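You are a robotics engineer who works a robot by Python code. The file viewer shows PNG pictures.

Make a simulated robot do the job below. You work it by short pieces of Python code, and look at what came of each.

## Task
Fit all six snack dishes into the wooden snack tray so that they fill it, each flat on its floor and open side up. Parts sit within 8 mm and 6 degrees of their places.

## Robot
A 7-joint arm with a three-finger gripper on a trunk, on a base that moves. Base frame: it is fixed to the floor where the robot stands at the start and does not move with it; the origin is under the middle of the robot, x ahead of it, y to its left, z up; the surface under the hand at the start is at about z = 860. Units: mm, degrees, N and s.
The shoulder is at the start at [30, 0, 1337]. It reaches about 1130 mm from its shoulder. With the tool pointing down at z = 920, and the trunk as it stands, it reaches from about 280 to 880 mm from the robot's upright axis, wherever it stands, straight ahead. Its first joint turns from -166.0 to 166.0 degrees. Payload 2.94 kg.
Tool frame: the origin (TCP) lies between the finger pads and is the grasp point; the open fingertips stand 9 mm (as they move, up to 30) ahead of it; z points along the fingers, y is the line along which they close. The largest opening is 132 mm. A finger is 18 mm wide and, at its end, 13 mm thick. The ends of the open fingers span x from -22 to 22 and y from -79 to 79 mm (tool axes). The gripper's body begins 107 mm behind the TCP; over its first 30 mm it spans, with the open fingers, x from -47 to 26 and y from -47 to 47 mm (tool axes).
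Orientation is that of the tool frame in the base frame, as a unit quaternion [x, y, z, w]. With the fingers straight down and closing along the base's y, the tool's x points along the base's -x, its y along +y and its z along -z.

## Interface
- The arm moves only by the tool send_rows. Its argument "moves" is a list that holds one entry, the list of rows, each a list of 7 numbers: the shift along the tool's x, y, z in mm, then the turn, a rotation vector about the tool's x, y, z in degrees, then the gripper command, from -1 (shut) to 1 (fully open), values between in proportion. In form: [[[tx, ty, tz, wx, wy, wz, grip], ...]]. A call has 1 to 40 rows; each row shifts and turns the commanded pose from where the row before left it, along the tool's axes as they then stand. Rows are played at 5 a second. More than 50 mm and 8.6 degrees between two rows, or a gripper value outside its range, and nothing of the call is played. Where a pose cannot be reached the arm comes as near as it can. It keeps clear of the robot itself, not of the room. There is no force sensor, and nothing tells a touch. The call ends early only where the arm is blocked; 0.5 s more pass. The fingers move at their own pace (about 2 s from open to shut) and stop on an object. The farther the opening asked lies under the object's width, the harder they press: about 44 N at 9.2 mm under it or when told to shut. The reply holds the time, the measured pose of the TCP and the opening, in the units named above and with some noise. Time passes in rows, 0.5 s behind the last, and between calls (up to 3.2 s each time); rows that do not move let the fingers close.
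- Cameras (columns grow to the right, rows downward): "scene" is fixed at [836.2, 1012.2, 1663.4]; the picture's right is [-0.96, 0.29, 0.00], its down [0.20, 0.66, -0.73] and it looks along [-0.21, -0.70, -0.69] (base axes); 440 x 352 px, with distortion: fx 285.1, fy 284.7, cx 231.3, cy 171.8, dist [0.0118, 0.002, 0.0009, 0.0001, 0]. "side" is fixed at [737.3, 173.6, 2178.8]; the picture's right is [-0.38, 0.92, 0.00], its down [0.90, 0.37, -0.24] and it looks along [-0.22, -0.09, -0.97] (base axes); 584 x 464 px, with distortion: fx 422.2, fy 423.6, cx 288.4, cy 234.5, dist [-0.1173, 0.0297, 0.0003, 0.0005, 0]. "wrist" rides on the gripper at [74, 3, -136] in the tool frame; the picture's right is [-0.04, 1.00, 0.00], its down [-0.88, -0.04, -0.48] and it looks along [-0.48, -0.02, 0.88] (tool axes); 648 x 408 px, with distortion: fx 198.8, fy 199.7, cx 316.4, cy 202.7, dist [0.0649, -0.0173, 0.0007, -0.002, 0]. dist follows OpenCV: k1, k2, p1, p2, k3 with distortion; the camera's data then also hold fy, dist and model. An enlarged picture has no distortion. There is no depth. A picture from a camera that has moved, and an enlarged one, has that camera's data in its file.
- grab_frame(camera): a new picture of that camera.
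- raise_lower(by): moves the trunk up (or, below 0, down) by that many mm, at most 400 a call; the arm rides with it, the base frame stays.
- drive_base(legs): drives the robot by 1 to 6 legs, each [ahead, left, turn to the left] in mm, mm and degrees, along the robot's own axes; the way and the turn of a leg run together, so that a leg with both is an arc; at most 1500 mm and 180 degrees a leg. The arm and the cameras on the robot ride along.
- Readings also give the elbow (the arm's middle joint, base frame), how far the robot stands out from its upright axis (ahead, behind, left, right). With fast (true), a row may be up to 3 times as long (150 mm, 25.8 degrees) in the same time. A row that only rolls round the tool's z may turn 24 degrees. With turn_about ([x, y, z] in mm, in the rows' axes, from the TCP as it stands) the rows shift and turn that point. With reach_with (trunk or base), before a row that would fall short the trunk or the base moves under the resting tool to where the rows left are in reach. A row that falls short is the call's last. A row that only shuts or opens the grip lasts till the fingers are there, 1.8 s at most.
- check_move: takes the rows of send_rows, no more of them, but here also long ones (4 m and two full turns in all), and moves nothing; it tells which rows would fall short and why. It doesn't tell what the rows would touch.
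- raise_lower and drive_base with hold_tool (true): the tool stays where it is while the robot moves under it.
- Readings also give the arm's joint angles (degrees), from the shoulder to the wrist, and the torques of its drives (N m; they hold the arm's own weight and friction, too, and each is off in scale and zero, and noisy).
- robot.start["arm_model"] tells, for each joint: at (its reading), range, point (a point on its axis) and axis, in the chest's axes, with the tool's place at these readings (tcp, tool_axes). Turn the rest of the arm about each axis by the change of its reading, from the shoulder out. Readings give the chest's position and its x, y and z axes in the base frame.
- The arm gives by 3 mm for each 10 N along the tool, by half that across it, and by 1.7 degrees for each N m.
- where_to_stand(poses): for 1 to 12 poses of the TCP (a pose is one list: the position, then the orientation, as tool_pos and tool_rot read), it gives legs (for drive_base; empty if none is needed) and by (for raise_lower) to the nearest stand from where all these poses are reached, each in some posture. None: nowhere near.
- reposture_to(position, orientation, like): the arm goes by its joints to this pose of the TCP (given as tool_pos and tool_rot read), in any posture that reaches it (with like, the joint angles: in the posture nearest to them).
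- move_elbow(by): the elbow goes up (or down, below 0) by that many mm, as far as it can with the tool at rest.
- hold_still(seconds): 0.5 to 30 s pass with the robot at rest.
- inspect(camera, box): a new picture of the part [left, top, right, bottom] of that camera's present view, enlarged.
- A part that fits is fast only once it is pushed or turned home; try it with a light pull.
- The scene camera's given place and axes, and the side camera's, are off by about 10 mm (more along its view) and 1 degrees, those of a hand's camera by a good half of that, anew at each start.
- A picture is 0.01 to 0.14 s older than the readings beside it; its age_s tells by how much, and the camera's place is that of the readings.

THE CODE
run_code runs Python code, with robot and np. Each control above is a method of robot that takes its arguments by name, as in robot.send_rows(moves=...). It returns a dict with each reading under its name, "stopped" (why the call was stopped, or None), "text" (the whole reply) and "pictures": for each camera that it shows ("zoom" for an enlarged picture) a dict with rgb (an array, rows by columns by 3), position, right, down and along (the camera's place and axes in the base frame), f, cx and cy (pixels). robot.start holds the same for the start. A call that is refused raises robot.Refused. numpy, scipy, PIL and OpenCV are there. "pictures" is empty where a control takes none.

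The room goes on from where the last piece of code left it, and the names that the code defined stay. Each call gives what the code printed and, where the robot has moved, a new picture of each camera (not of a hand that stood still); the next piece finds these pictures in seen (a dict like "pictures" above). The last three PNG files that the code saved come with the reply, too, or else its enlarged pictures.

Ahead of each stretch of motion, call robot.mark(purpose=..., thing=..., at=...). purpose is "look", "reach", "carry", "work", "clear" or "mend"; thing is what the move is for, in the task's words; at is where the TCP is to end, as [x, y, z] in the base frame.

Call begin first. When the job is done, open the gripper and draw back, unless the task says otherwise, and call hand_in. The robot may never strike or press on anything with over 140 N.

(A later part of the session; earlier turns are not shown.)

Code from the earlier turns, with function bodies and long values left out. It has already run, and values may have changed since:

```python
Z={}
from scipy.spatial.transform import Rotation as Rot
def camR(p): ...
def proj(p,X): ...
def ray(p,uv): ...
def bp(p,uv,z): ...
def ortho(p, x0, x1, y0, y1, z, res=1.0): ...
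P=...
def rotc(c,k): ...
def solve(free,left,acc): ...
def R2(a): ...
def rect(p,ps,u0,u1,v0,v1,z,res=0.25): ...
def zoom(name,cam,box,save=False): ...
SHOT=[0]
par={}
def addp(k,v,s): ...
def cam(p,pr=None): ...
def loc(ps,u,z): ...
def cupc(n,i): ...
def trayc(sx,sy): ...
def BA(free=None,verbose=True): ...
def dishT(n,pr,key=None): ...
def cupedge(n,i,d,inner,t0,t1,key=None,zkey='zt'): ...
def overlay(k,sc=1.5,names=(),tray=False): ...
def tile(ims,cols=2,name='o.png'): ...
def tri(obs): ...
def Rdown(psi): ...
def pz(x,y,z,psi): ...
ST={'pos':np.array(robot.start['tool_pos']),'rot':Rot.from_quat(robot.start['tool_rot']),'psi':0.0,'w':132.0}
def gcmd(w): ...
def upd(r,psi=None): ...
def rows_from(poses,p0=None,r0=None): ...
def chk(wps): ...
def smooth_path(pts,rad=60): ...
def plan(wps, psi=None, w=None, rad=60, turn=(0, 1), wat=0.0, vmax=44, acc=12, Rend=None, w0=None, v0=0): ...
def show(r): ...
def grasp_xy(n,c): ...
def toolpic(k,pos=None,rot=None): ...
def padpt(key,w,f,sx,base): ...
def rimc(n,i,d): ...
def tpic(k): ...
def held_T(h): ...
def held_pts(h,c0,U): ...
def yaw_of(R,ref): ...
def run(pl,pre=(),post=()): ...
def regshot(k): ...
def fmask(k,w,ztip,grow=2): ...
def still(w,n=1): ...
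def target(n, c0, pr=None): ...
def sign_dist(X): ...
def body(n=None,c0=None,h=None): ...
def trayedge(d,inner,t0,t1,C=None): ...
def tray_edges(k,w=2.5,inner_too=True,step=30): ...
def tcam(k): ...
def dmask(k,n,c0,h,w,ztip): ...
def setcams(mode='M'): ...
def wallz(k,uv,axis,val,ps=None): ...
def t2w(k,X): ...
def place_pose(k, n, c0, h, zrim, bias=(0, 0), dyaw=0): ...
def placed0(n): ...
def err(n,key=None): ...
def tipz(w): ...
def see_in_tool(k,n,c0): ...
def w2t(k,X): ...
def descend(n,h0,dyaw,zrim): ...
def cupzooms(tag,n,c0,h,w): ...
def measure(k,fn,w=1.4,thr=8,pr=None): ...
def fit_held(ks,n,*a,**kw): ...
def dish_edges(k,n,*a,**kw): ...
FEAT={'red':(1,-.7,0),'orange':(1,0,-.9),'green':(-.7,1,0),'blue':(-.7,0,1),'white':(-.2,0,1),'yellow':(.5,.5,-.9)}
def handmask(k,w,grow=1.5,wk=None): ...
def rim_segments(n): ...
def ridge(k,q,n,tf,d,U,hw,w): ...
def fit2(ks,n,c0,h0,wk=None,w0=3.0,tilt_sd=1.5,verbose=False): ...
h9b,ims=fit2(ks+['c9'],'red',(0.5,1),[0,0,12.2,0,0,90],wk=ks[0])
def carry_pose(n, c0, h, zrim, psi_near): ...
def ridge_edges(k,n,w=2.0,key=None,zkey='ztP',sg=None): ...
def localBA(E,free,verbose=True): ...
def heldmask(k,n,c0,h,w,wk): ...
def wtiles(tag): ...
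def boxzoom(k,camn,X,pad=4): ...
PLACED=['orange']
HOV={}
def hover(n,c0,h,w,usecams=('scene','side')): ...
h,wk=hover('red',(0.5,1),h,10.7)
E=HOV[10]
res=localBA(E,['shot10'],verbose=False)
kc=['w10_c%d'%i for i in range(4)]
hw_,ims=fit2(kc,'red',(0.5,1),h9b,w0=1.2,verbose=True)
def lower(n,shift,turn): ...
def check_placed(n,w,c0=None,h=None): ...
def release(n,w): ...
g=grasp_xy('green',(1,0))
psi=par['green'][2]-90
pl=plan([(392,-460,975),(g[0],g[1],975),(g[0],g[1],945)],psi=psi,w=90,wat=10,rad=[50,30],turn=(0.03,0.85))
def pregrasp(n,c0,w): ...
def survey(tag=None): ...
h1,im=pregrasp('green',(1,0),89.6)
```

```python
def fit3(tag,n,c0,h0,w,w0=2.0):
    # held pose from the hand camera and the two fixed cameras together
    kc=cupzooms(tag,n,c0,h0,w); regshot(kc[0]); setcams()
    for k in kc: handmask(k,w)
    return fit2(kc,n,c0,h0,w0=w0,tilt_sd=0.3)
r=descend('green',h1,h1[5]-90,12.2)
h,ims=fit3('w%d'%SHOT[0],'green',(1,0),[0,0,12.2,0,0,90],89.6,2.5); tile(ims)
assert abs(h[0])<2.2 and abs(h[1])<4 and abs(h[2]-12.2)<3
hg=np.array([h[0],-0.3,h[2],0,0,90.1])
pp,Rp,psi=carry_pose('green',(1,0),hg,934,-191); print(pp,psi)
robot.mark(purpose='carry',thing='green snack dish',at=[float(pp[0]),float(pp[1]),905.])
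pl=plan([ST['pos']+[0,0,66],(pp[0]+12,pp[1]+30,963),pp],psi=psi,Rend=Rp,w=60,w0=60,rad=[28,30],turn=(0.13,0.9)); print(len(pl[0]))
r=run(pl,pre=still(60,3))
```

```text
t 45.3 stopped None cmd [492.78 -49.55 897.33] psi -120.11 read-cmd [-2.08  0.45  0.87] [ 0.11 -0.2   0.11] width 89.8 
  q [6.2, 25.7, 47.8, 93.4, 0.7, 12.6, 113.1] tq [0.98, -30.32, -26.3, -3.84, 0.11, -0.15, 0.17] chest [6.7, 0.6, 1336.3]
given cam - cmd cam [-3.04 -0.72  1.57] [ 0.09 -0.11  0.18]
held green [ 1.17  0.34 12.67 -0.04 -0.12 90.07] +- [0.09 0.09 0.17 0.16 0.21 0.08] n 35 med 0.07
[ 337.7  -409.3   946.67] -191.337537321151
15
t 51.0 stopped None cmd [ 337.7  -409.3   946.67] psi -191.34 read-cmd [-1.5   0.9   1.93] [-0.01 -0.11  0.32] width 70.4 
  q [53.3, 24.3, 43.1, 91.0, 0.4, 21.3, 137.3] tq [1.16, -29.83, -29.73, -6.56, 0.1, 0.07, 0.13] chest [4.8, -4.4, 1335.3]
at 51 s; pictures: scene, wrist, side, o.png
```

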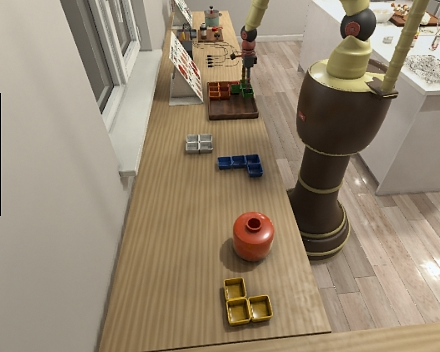

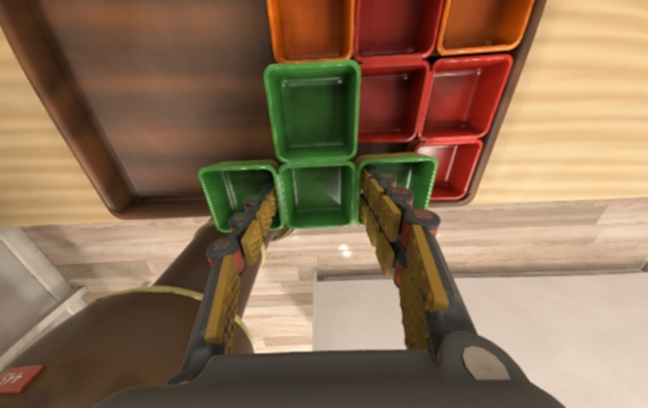

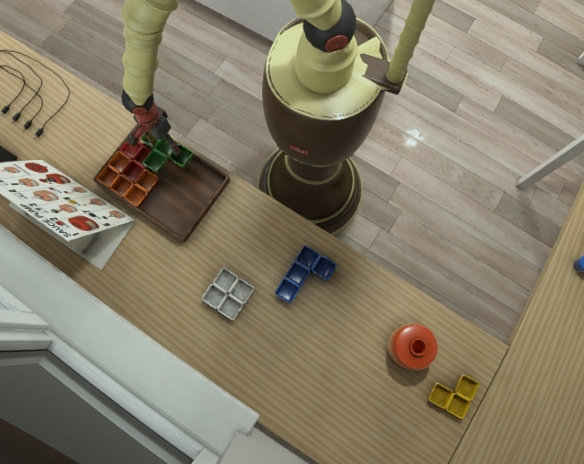

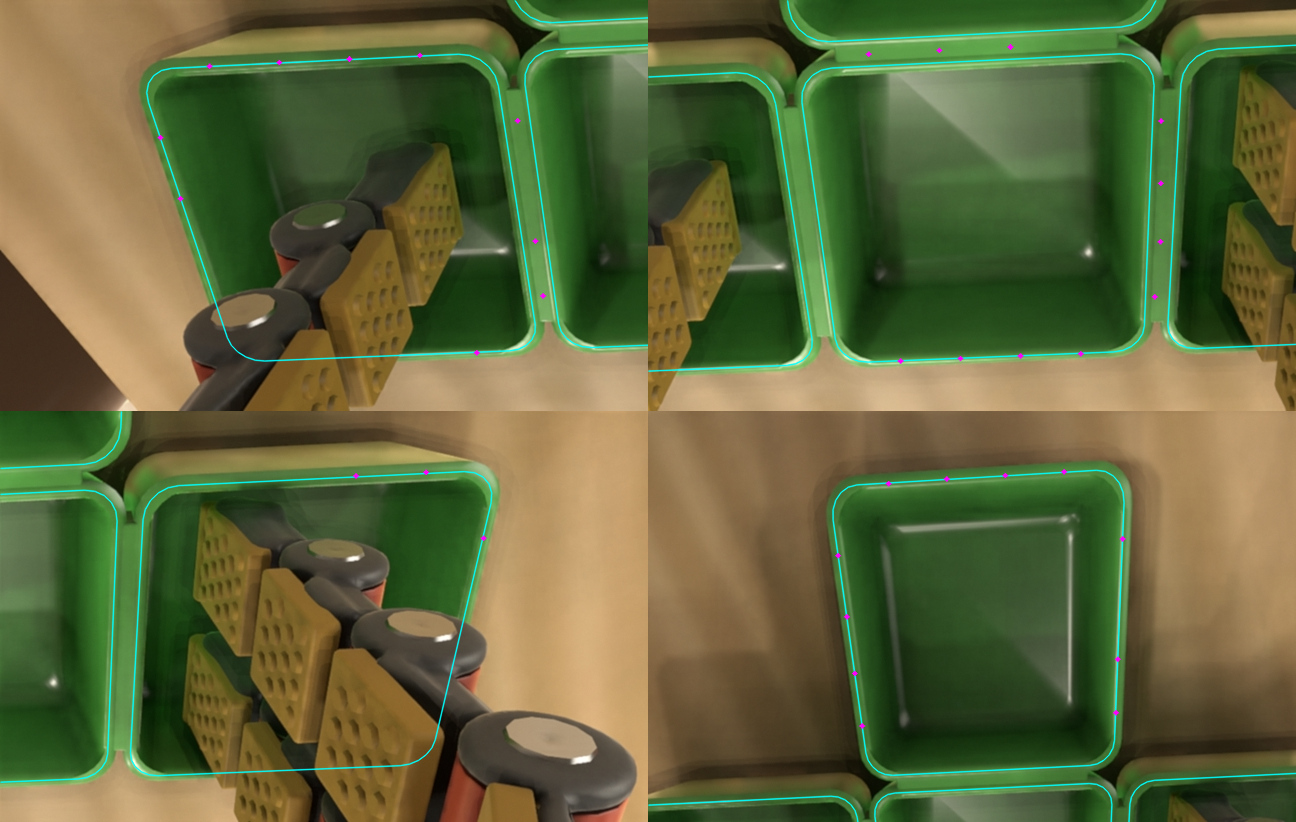

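```python
h,wk=hover('green',(1,0),hg,70.4)
pp,Rp=place_pose(wk,'green',(1,0),h,893.3,bias=(-0.3,-0.2))
```

```text
given cam - cmd cam [-1.96  0.65  2.43] [ 0.1  -0.11  0.38]
held green [ 1.34 -0.07 12.32  0.06 -0.04 90.05] +- [0.09 0.11 0.22 0.2  0.26 0.09] n 31 med 0.07
rms pts 0 edges 0.9983635409712435 52
rms pts 0 edges 1.2541710810222473 57
shot15 [-0.16 -0.48 -1.25 -0.09  0.12 -0.06] +- [0.29 0.47 0.24 0.13 0.06 0.06]
rms pts 0 edges 0.7107238645045165 56
held green [ 0.96  0.13 13.17 -0.1  -0.39 90.03] +- [0.1  0.21 0.31 0.19 0.24 0.11] n 58 med 0.11
held green [ 1.18 -0.17 12.6   0.04 -0.53 90.03] +- [0.07 0.09 0.16 0.15 0.17 0.07] n 85 med 0.13
shift [ -0.09  -0.08 -43.19] turn [-0.12 -0.53 -0.27]
at 51 s; pictures: o.png
```

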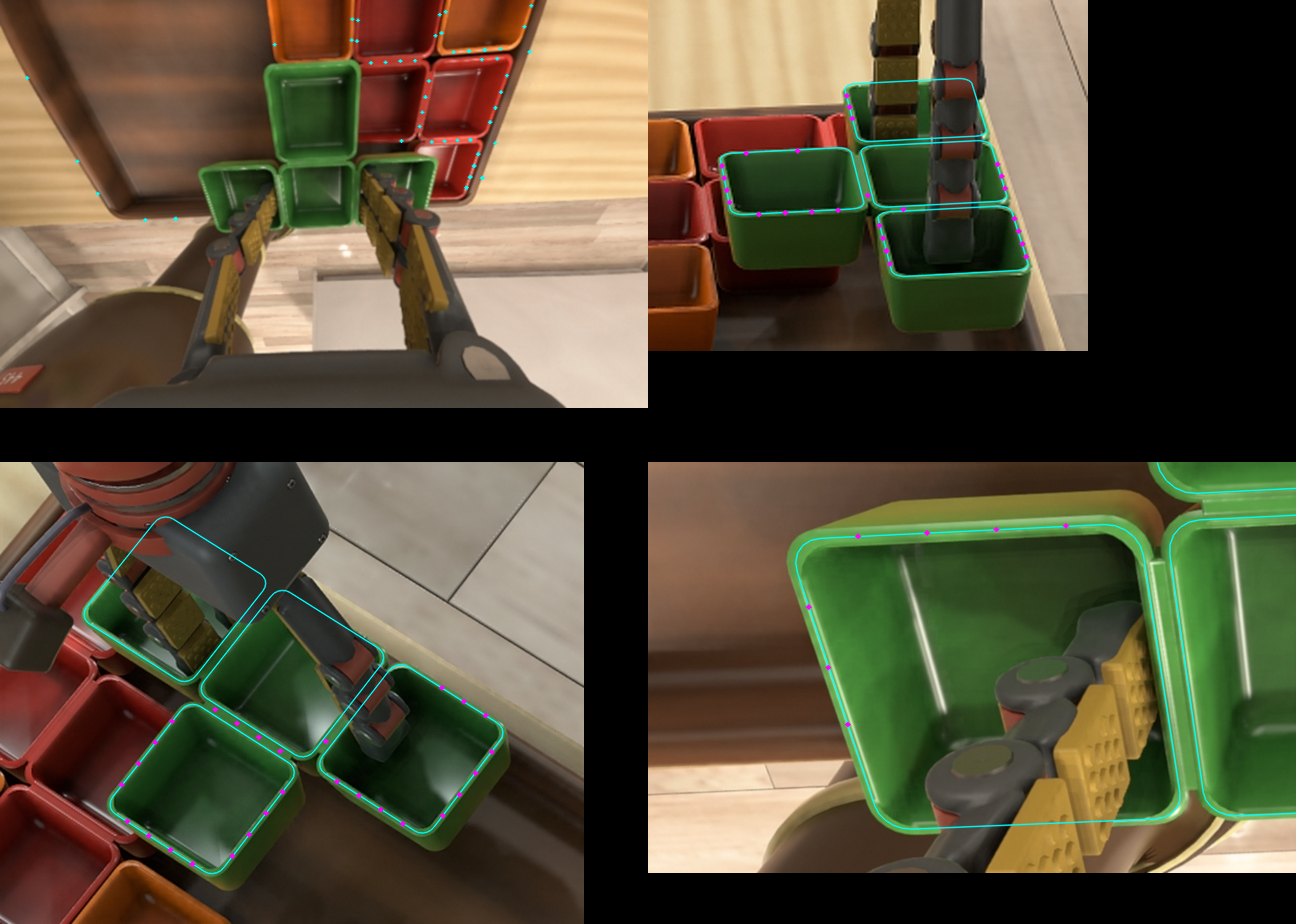

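```python
r=lower('green',np.array([-0.2,-0.1,-42.9]),np.array([-0.1,-0.3,-0.22]))
check_placed('green',70.4)
```

```text
t 52.8 stopped None cmd [ 337.5  -409.4   903.77] psi -191.56 read-cmd [-1.5   0.6   1.73] [-0.17 -0.13  0.08] width 70.4 
  q [53.4, 28.9, 44.6, 88.2, 1.0, 17.6, 137.0] tq [1.72, -29.79, -26.89, -4.11, 0.31, 0.64, 0.05] chest [5.2, -4.5, 1335.3]
given cam - cmd cam [-1.98  0.69  4.72] [-0.07 -0.15  0.31]
rms pts 0 edges 0.4051830525309905 53
rms pts 0 edges 0.402705872493187 54
greenP [ 349.93 -351.11  258.74] +- [0.14 0.21 0.09]
zgreen [894.41] +- [0.24]
rms pts 0 edges 0.40145696875640996 54
green off its place (tray axes) [-0.55 -0.86] yaw -0.02
at 53 s; pictures: scene, wrist, side, o.png
```

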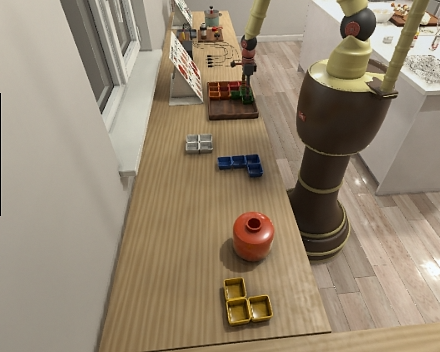

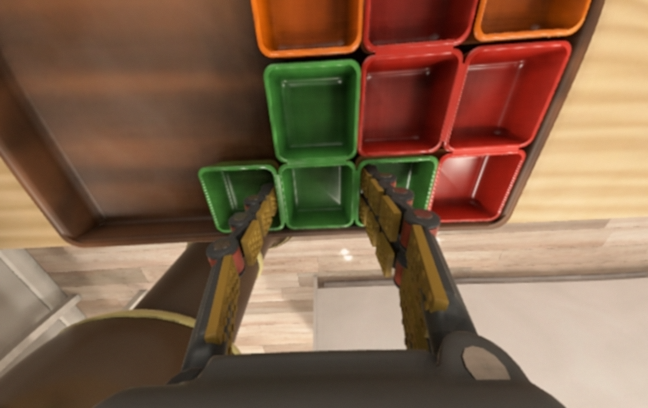

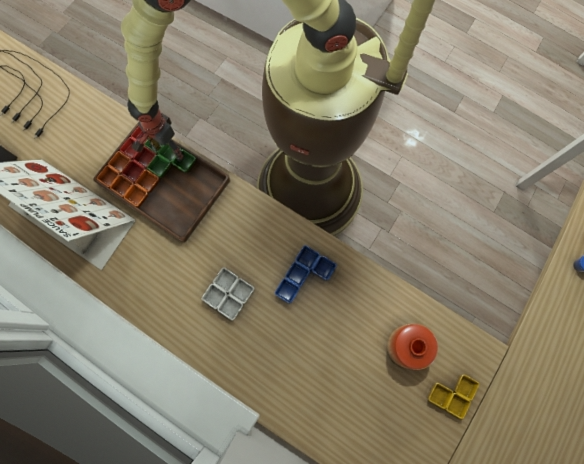

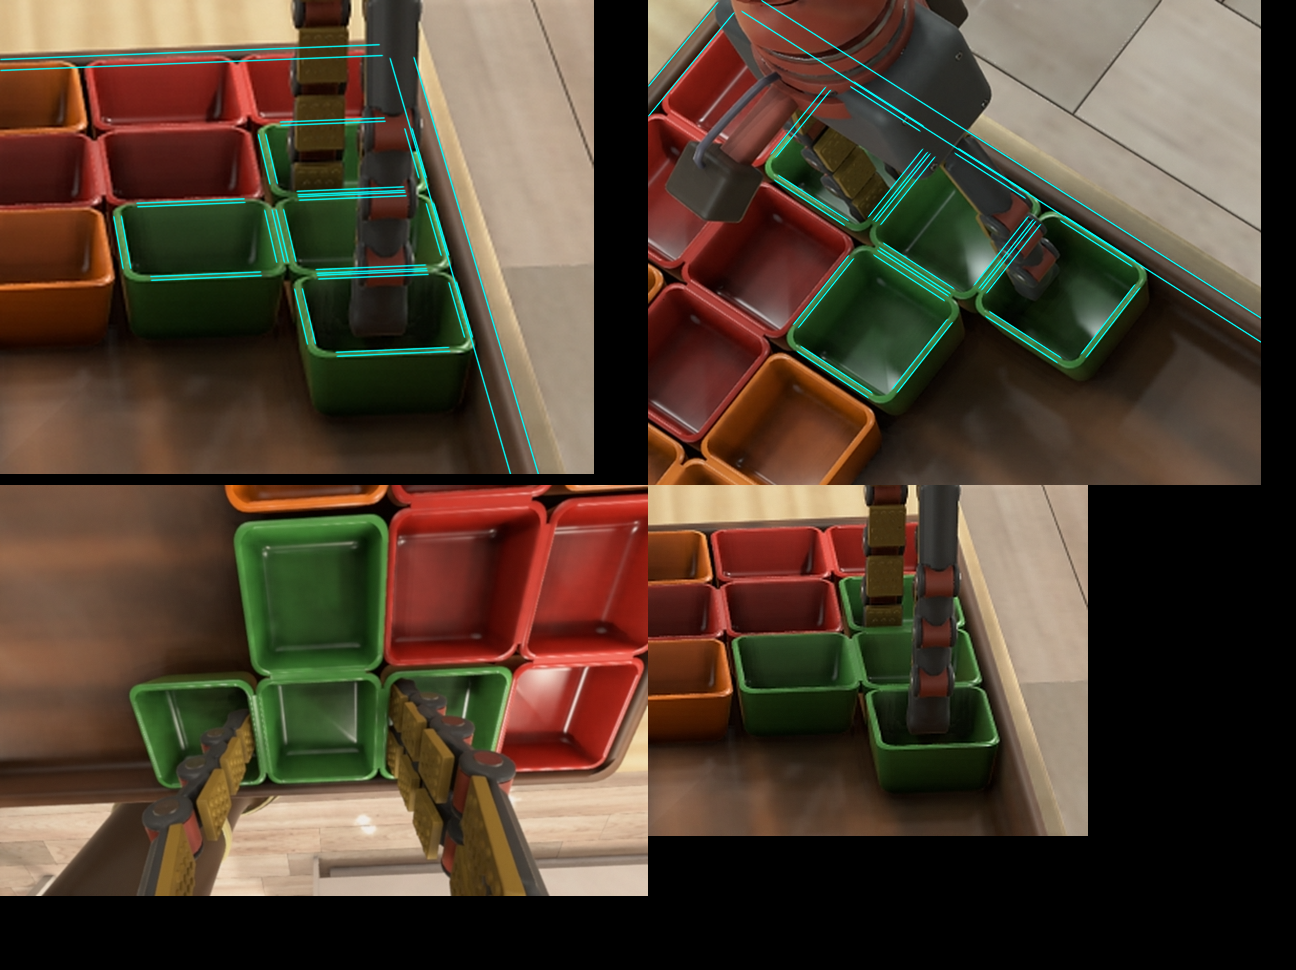

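```python
r=release('green',86); PLACED.append('green')
g=grasp_xy('blue',(1,0)); psi=par['blue'][2]-90
robot.mark(purpose='reach',thing='blue snack dish',at=[float(g[0]),float(g[1]),897.])
pl=plan([(358,-358,972),(g[0],g[1],972),(g[0],g[1],945)],psi=psi,w=86,rad=[50,27],turn=(0.03,0.85)); print(len(pl[0]))
r=run(pl)
h1,im=pregrasp('blue',(1,0),r['width']); tile([im]+survey())
```

```text
t 54.9 stopped None cmd [ 337.5  -409.4   948.77] psi -191.56 read-cmd [-1.1   1.5   2.53] [-0.24 -0.09  0.19] width 85.7 
  q [53.2, 24.1, 43.0, 91.2, -0.2, 21.3, 138.2] tq [0.92, -29.18, -28.75, -5.86, -0.06, -0.07, 0.2] chest [4.4, -4.0, 1335.3]
18
t 59.5 stopped None cmd [552.27 132.02 945.  ] psi -99.43 read-cmd [-1.97  1.98  0.5 ] [-0.16  0.01  0.1 ] width 85.7 
  q [-14.4, 27.1, 41.6, 87.5, -0.3, 23.5, 113.9] tq [1.01, -32.11, -29.46, -6.03, 0.13, -0.1, 0.12] chest [6.5, 2.3, 1335.3]
given cam - cmd cam [-1.81  1.28  1.7 ] [-0.17 -0.07  0.16]
rms pts 0 edges 2.2405318957370324 54
rms pts 0 edges 1.4891547412280033 78
shot18 [-0.31  1.39 -0.13  0.23  0.21  0.02] +- [0.61 0.64 0.26 0.18 0.16 0.08]
rms pts 0 edges 0.8371429311533117 75
predicted [-0.63  1.24 60.5   0.    0.   89.91] measured [-0.22  0.82 60.98  0.    0.   89.84]
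rms pts 0 edges 1.3111418484336437 317
rms pts 0 edges 0.7225788793817851 289
orange off its place (tray axes) [ 1.79 -0.48] yaw 0.06
red off its place (tray axes) [ 0.56 -0.56] yaw -0.21
green off its place (tray axes) [-0.59 -1.02] yaw 0.09
at 59 s; pictures: scene, wrist, side, o.png
```

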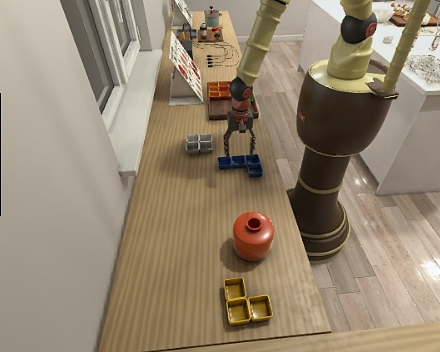

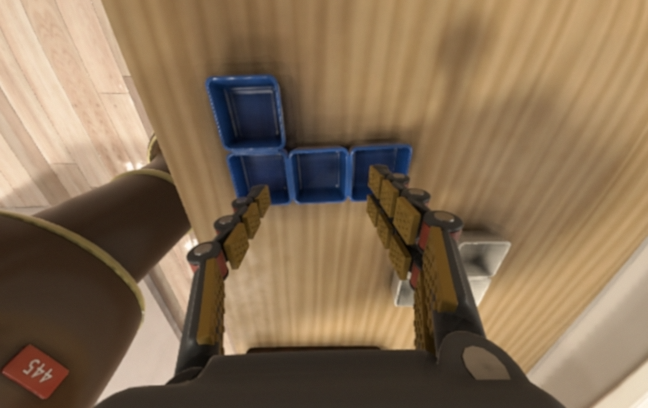

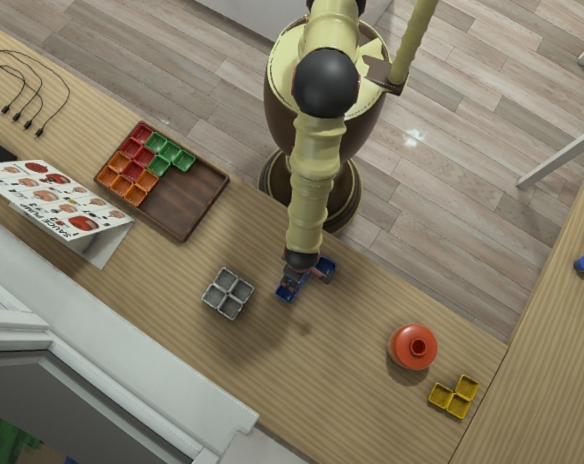

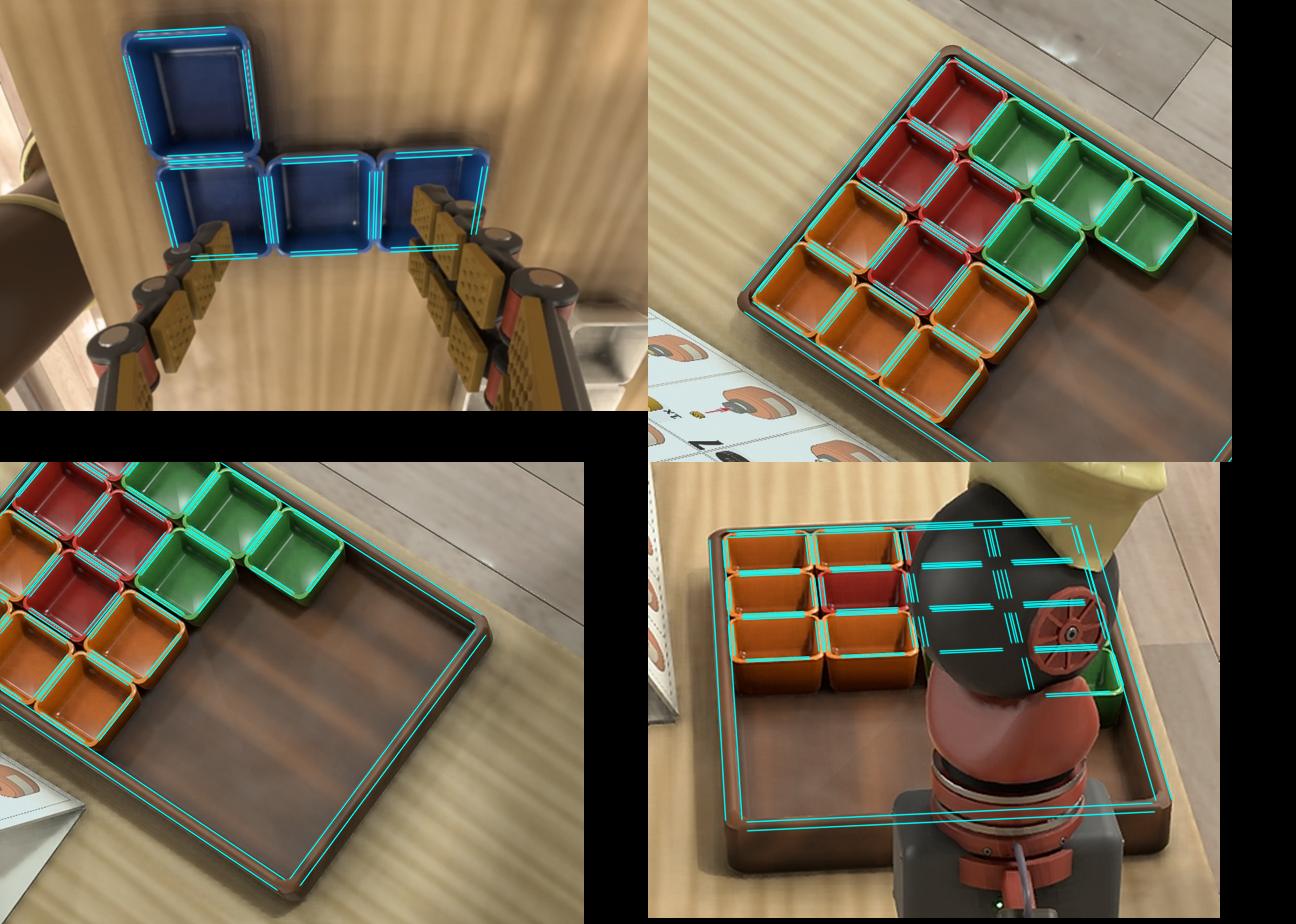

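```python
r=descend('blue',h1,h1[5]-90,12.2)
h,ims=fit3('w%d'%SHOT[0],'blue',(1,0),[0,0,12.2,0,0,90],85.7,2.0); tile(ims)
assert abs(h[0])<2.2 and abs(h[1])<4 and abs(h[2]-12.2)<3
hg=np.array([h[0],-0.1,h[2]-0.3,0,0,90.05])
pp,Rp,psi=carry_pose('blue',(1,0),hg,934,-101); print(pp,psi)
robot.mark(purpose='carry',thing='blue snack dish',at=[float(pp[0]),float(pp[1]),905.])
pl=plan([ST['pos']+[0,0,66],(pp[0]+5,pp[1]+30,963),pp],psi=psi,Rend=Rp,w=60,w0=60,rad=[28,30],turn=(0.13,0.9)); print(len(pl[0]))
r=run(pl,pre=still(60,3))
```

```text
t 61.4 stopped None cmd [553.05 131.66 896.22] psi -99.59 read-cmd [-2.05  0.64  1.28] [-0.16  0.01  0.26] width 85.7 
  q [-14.3, 32.6, 42.9, 84.0, -0.3, 20.2, 113.9] tq [0.58, -33.35, -28.27, -5.92, 0.07, -0.12, 0.16] chest [6.6, 2.3, 1335.3]
given cam - cmd cam [-2.99 -0.22  0.68] [-0.24 -0.03  0.3 ]
held blue [ 0.4  -0.15 12.54  0.4  -0.29 89.84] +- [0.16 0.1  0.3  0.28 0.23 0.11] n 29 med 0.14
[ 468.35 -374.18  946.24] -101.28753732115104
17
t 67.6 stopped None cmd [ 468.35 -374.18  946.24] psi -101.29 read-cmd [-1.25  1.28  3.06] [-0.16  0.02  0.  ] width 70.3 
  q [40.5, 30.9, 39.1, 82.3, -0.2, 27.5, 61.0] tq [0.93, -33.86, -30.56, -7.52, 0.12, 0.0, 0.19] chest [6.4, -3.4, 1335.8]
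at 68 s; pictures: scene, wrist, side, o.png
```

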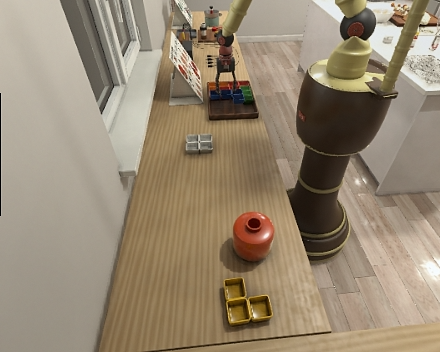

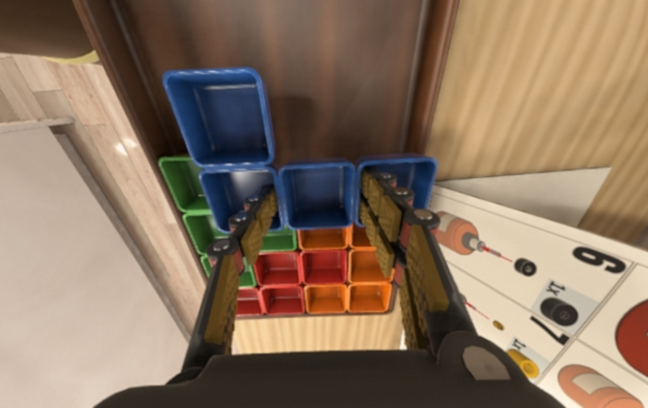

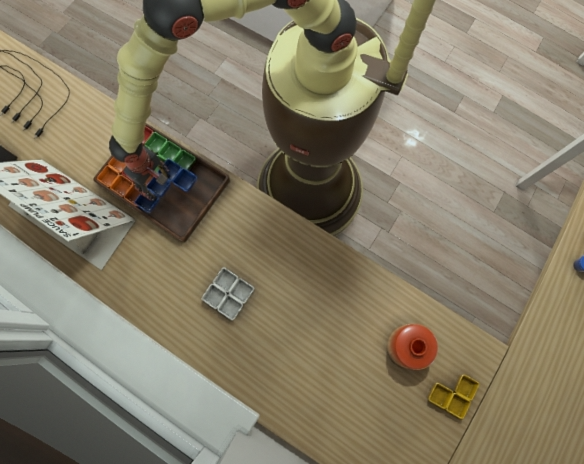

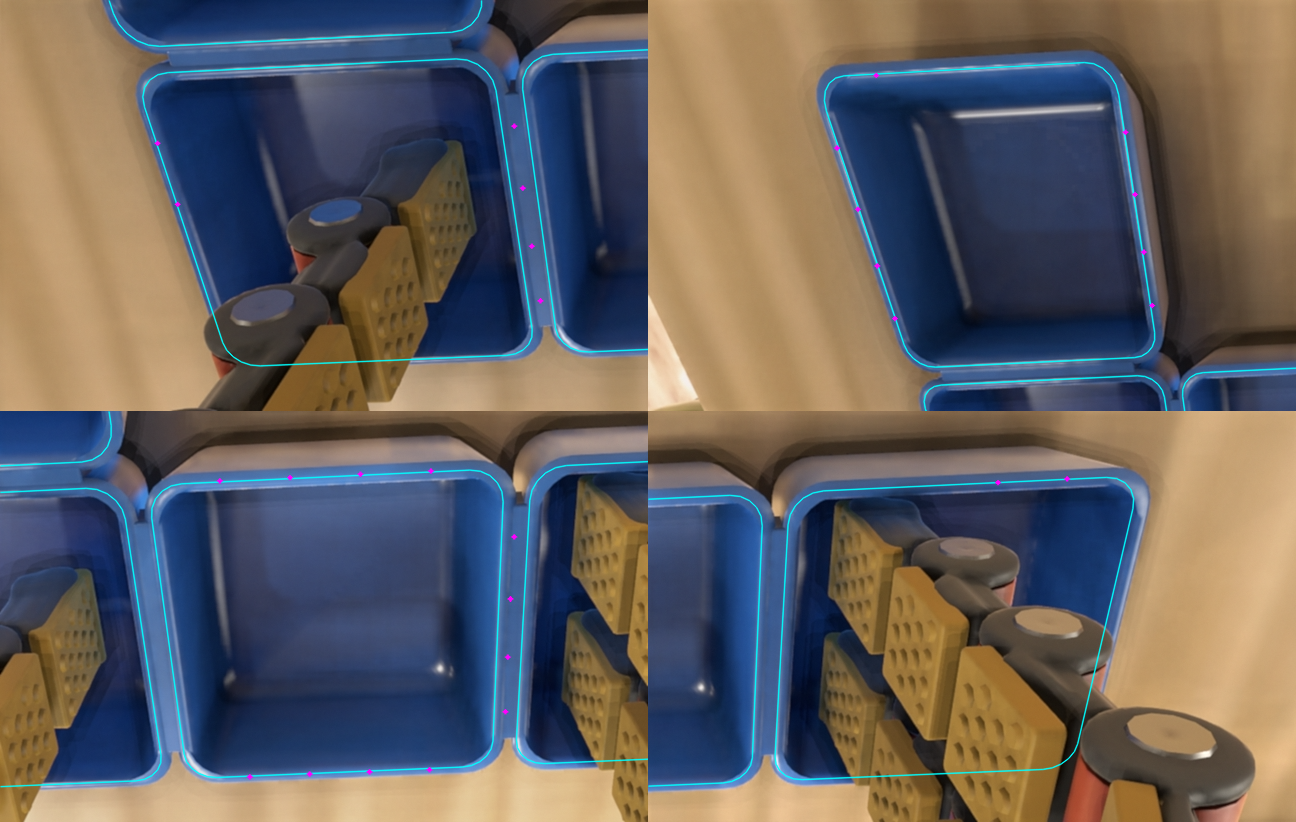

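```python
FEAT['blue']=(-.45,0,1)
h,wk=hover('blue',(1,0),hg,70.3)
pp,Rp=place_pose(wk,'blue',(1,0),h,893.7,bias=(0.2,-0.4))
```

```text
given cam - cmd cam [-0.74  1.11  3.36] [-0.21  0.26  0.08]
held blue [ 0.39  0.05 12.26  0.2  -0.06 90.49] +- [0.1  0.15 0.2  0.18 0.22 0.08] n 31 med 0.04
rms pts 0 edges 1.5404669150040593 97
rms pts 0 edges 0.9693608509096673 100
shot20 [-0.15  0.22 -0.63 -0.   -0.03 -0.07] +- [0.52 0.26 0.21 0.05 0.11 0.04]
rms pts 0 edges 0.794454146486473 100
held blue [ 0.18 -0.16 12.98  0.23 -0.16 90.27] +- [0.19 0.1  0.18 0.14 0.15 0.11] n 60 med 0.13
held blue [ 0.28 -0.13 12.69  0.31 -0.33 90.38] +- [0.09 0.08 0.15 0.12 0.14 0.07] n 90 med 0.09
shift [  1.12  -1.16 -42.77] turn [ 0.37 -0.51 -0.4 ]
at 68 s; pictures: o.png
```

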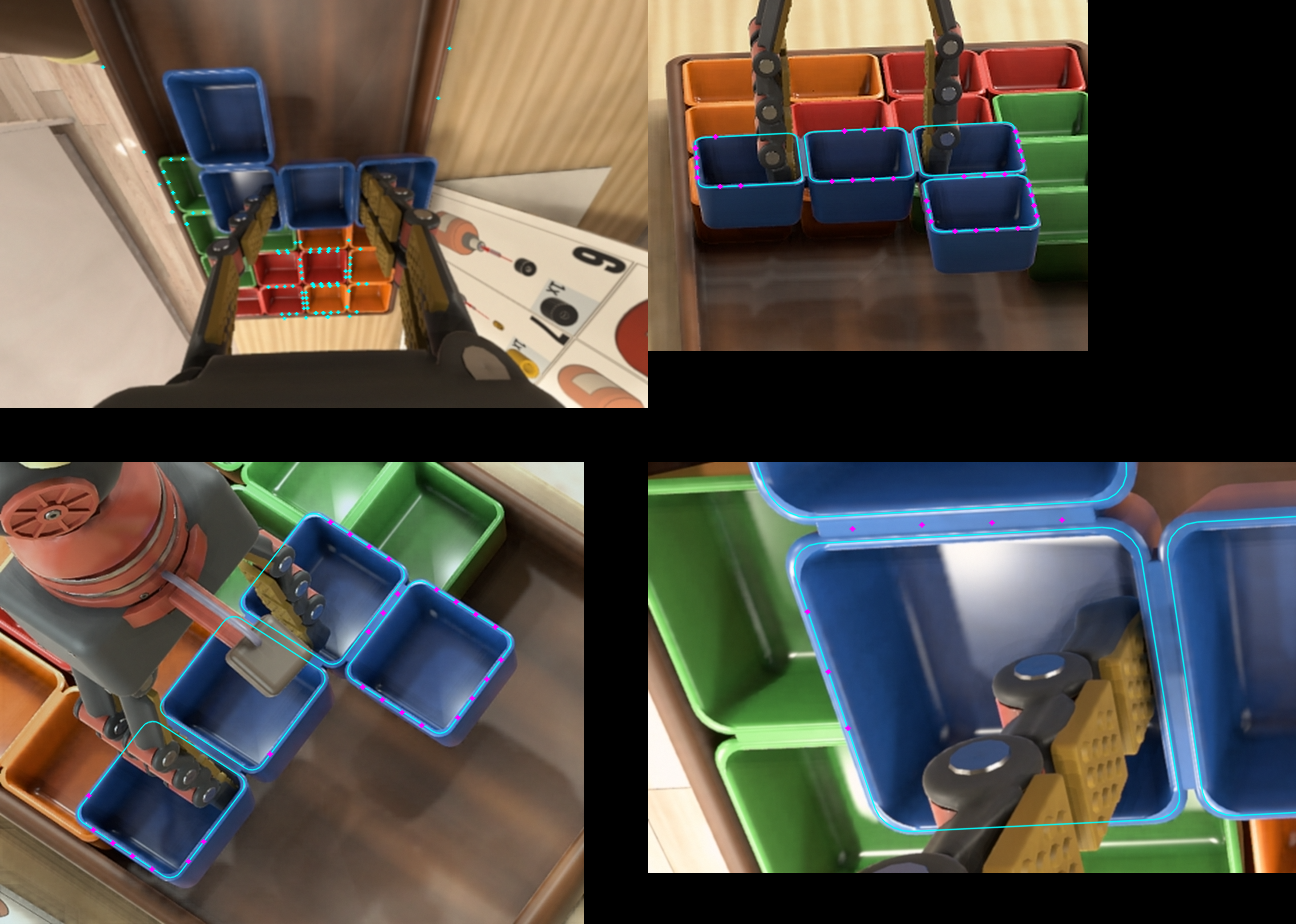

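```python
r=lower('blue',np.array([0.9,-1.1,-42.6]),np.array([0.3,-0.4,-0.4]))
check_placed('blue',70.3)
```

```text
t 69.4 stopped None cmd [ 469.25 -375.28  903.64] psi -101.69 read-cmd [-0.45  2.28  3.46] [-0.08  0.13 -0.08] width 70.3 
  q [40.8, 35.6, 39.9, 79.4, 1.0, 24.8, 60.2] tq [0.79, -35.3, -30.54, -6.53, 0.02, -0.13, 0.18] chest [6.4, -3.6, 1335.8]
given cam - cmd cam [0.01 0.84 3.26] [-0.06  0.25 -0.07]
rms pts 0 edges 0.47899757964390416 59
rms pts 0 edges 0.4669209942736945 58
blueP [ 409.64 -362.87  -11.46] +- [0.1  0.2  0.09]
zblue [893.69] +- [0.19]
rms pts 0 edges 0.4296893802552092 57
blue off its place (tray axes) [ 0.38 -0.92] yaw -0.22
at 69 s; pictures: scene, wrist, side, o.png
```

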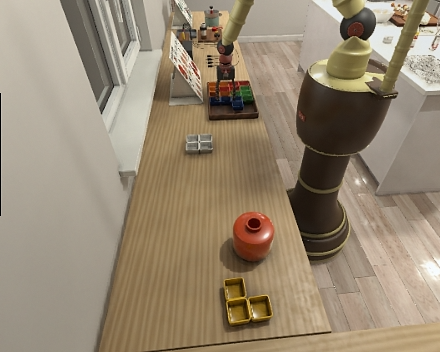

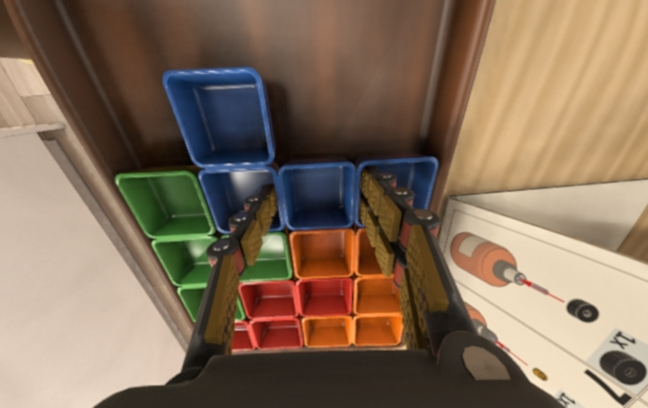

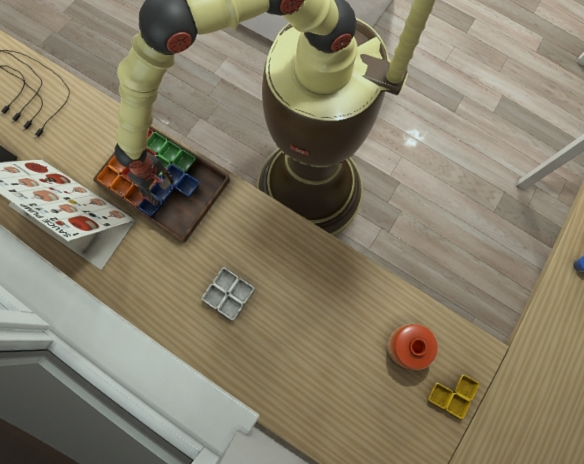

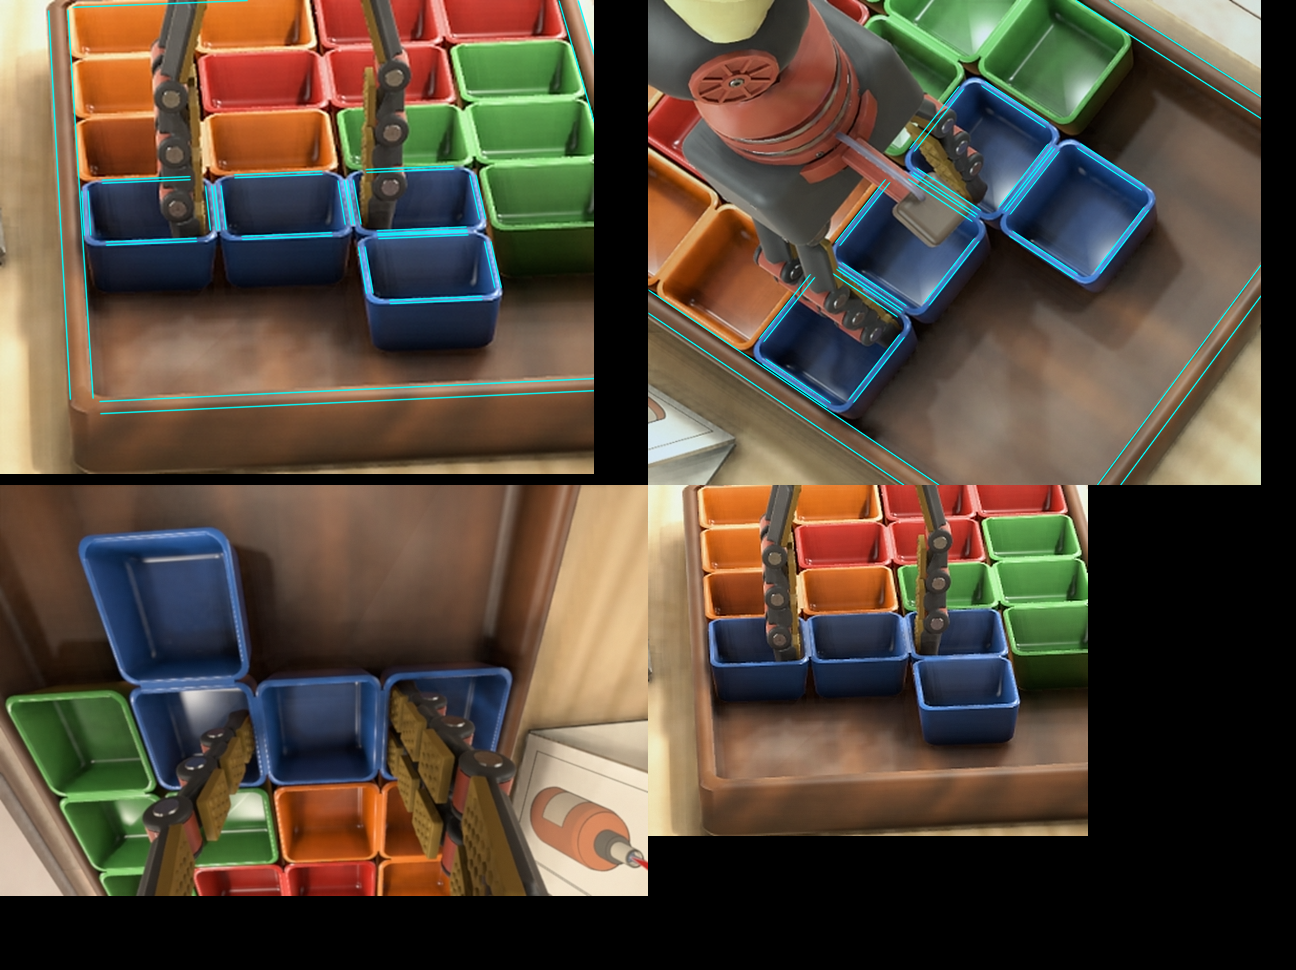

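```python
r=release('blue',84); PLACED.append('blue')
g=grasp_xy('white',(0.5,0)); psi=par['white'][2]-90
robot.mark(purpose='reach',thing='white snack dish',at=[float(g[0]),float(g[1]),897.])
pl=plan([(495,-338,970),(g[0],g[1],970),(g[0],g[1],945)],psi=psi,w=34,wat=10,rad=[40,25],turn=(0.03,0.85)); print(len(pl[0]))
r=run(pl)
h1,im=pregrasp('white',(0.5,0),r['width']); tile([im]+survey())
```

```text
t 71.7 stopped None cmd [ 469.25 -375.28  948.64] psi -101.69 read-cmd [-0.35  0.78  2.16] [ 0.23 -0.11 -0.08] width 83.7 
  q [40.8, 31.1, 38.8, 82.0, 0.8, 27.9, 60.3] tq [1.66, -34.53, -31.06, -6.9, 0.06, 0.09, 0.18] chest [6.4, -3.5, 1335.7]
13
t 75.5 stopped None cmd [682.2  -70.21 945.  ] psi -101.09 read-cmd [-2.1   1.31  3.1 ] [-0.16  0.02 -0.19] width 34.3 
  q [6.1, 40.3, 33.2, 70.5, -0.2, 35.6, 95.3] tq [1.09, -38.77, -32.64, -8.24, 0.1, 0.14, 0.14] chest [8.3, 0.0, 1336.4]
given cam - cmd cam [-0.94  0.18  3.7 ] [-0.15  0.16 -0.28]
rms pts 0 edges 1.5777589959261107 60
rms pts 0 edges 0.6260966841396168 83
shot23 [ 1.38  0.27  0.33 -0.07 -0.23 -0.03] +- [0.68 0.54 0.24 0.16 0.18 0.09]
rms pts 0 edges 0.6227176676647537 85
predicted [-0.03  1.35 62.04  0.    0.   90.16] measured [ 0.64  0.84 61.97  0.    0.   90.24]
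rms pts 0 edges 1.0262275010882849 519
rms pts 0 edges 0.6620101252791926 498
orange off its place (tray axes) [ 1.76 -0.57] yaw 0.01
red off its place (tray axes) [ 0.61 -0.56] yaw -0.19
green off its place (tray axes) [-0.5  -1.04] yaw 0.1
blue off its place (tray axes) [ 0.55 -0.91] yaw -0.29
at 76 s; pictures: scene, wrist, side, o.png
```

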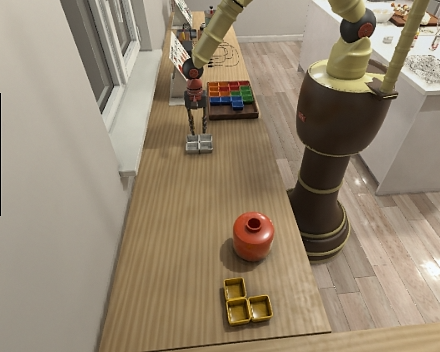

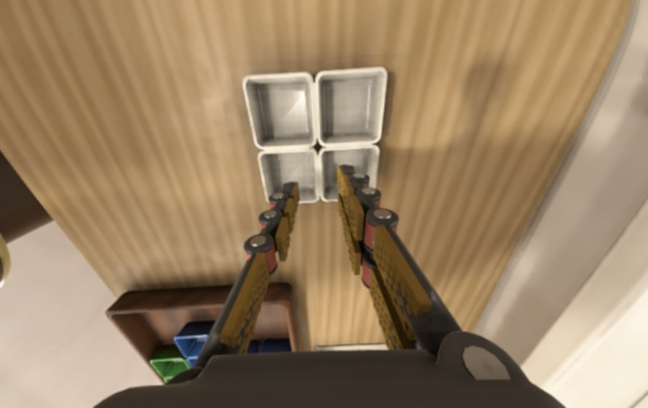

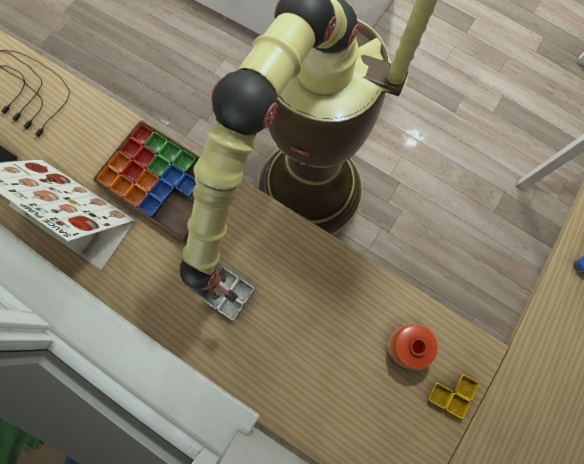

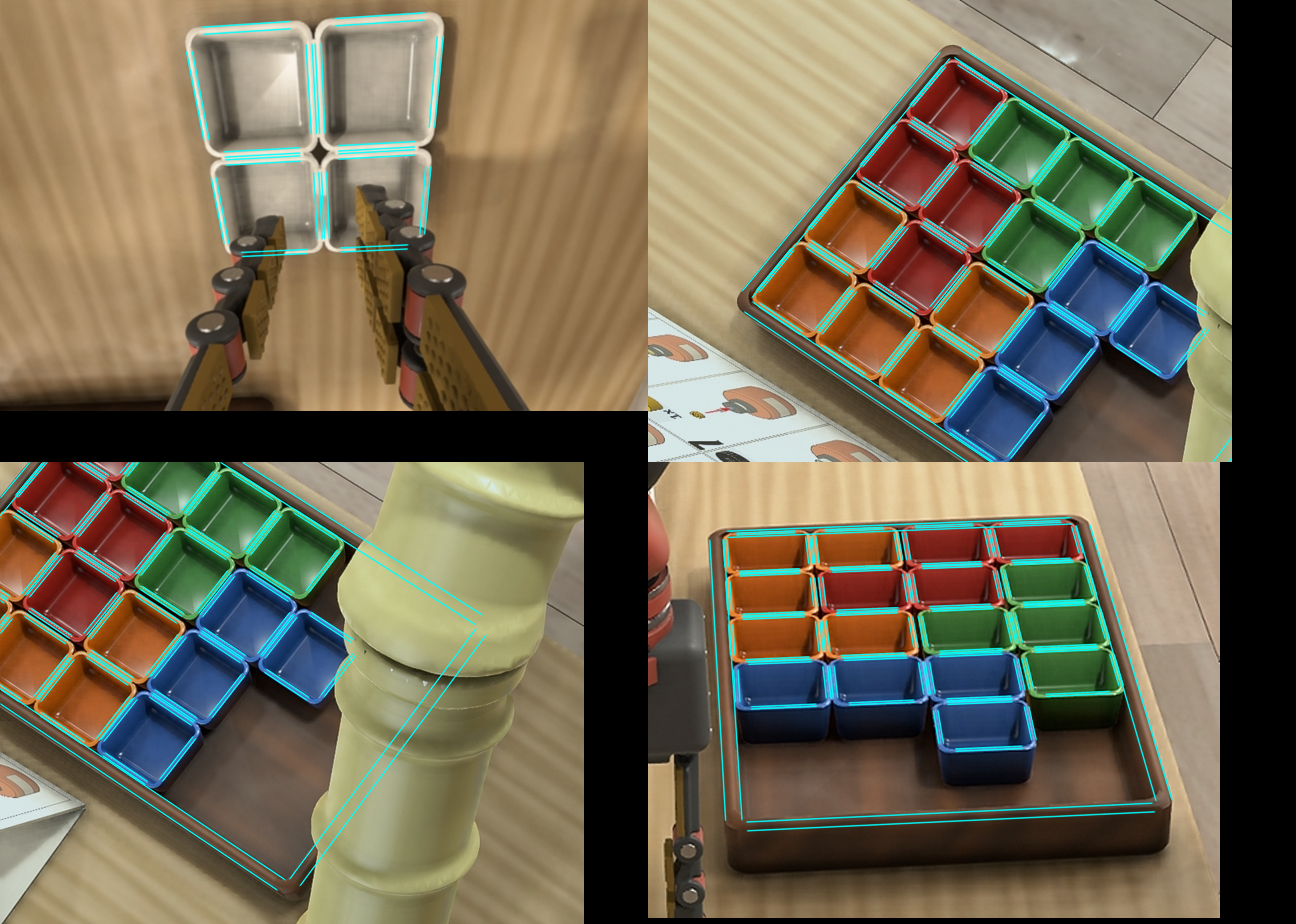

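```python
r=descend('white',h1,h1[5]-90,11.5)
h,ims=fit3('w%d'%SHOT[0],'white',(0.5,0),[0,0,11.5,0,0,90],34.3,2.5); tile(ims)
assert abs(h[0])<2.2 and abs(h[1])<4 and abs(h[2]-11.5)<3
hg=np.array([h[0],-0.2,h[2]-0.4,0,0,90.1])
pp,Rp,psi=carry_pose('white',(0.5,0),hg,935,-101); print(pp,psi)
robot.mark(purpose='carry',thing='white snack dish',at=[float(pp[0]),float(pp[1]),905.])
pl=plan([ST['pos']+[0,0,66],(pp[0]+16,pp[1]+26,963),pp],psi=psi,Rend=Rp,w=0,w0=0,rad=[28,30],turn=(0.13,0.9)); print(len(pl[0]))
r=run(pl,pre=still(0,3))
```

```text
t 77.2 stopped None cmd [683.14 -69.75 894.53] psi -100.85 read-cmd [-1.64  0.55  2.37] [-0.23  0.1  -0.02] width 34.3 
  q [6.1, 45.7, 33.7, 67.3, -0.3, 33.0, 94.9] tq [1.0, -38.41, -32.28, -7.97, 0.12, 0.04, 0.08] chest [8.5, 0.1, 1336.4]
given cam - cmd cam [-1.98 -0.16  3.37] [-0.24  0.27  0.13]
held white [ 0.27 -0.17 11.66 -0.81  0.08 89.72] +- [0.08 0.12 0.23 0.3  0.22 0.1 ] n 34 med 0.07
[ 509.6  -321.05  946.26] -101.33753732115105
12
t 82.1 stopped None cmd [ 509.6  -321.05  946.26] psi -101.34 read-cmd [-0.7   0.35  1.64] [-0.09 -0.07  0.05] width 10.8 
  q [33.9, 30.9, 39.2, 82.1, 0.0, 27.4, 67.4] tq [0.58, -34.84, -31.22, -6.59, 0.05, -0.08, 0.1] chest [6.8, -2.5, 1336.1]
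at 82 s; pictures: scene, wrist, side, o.png
```

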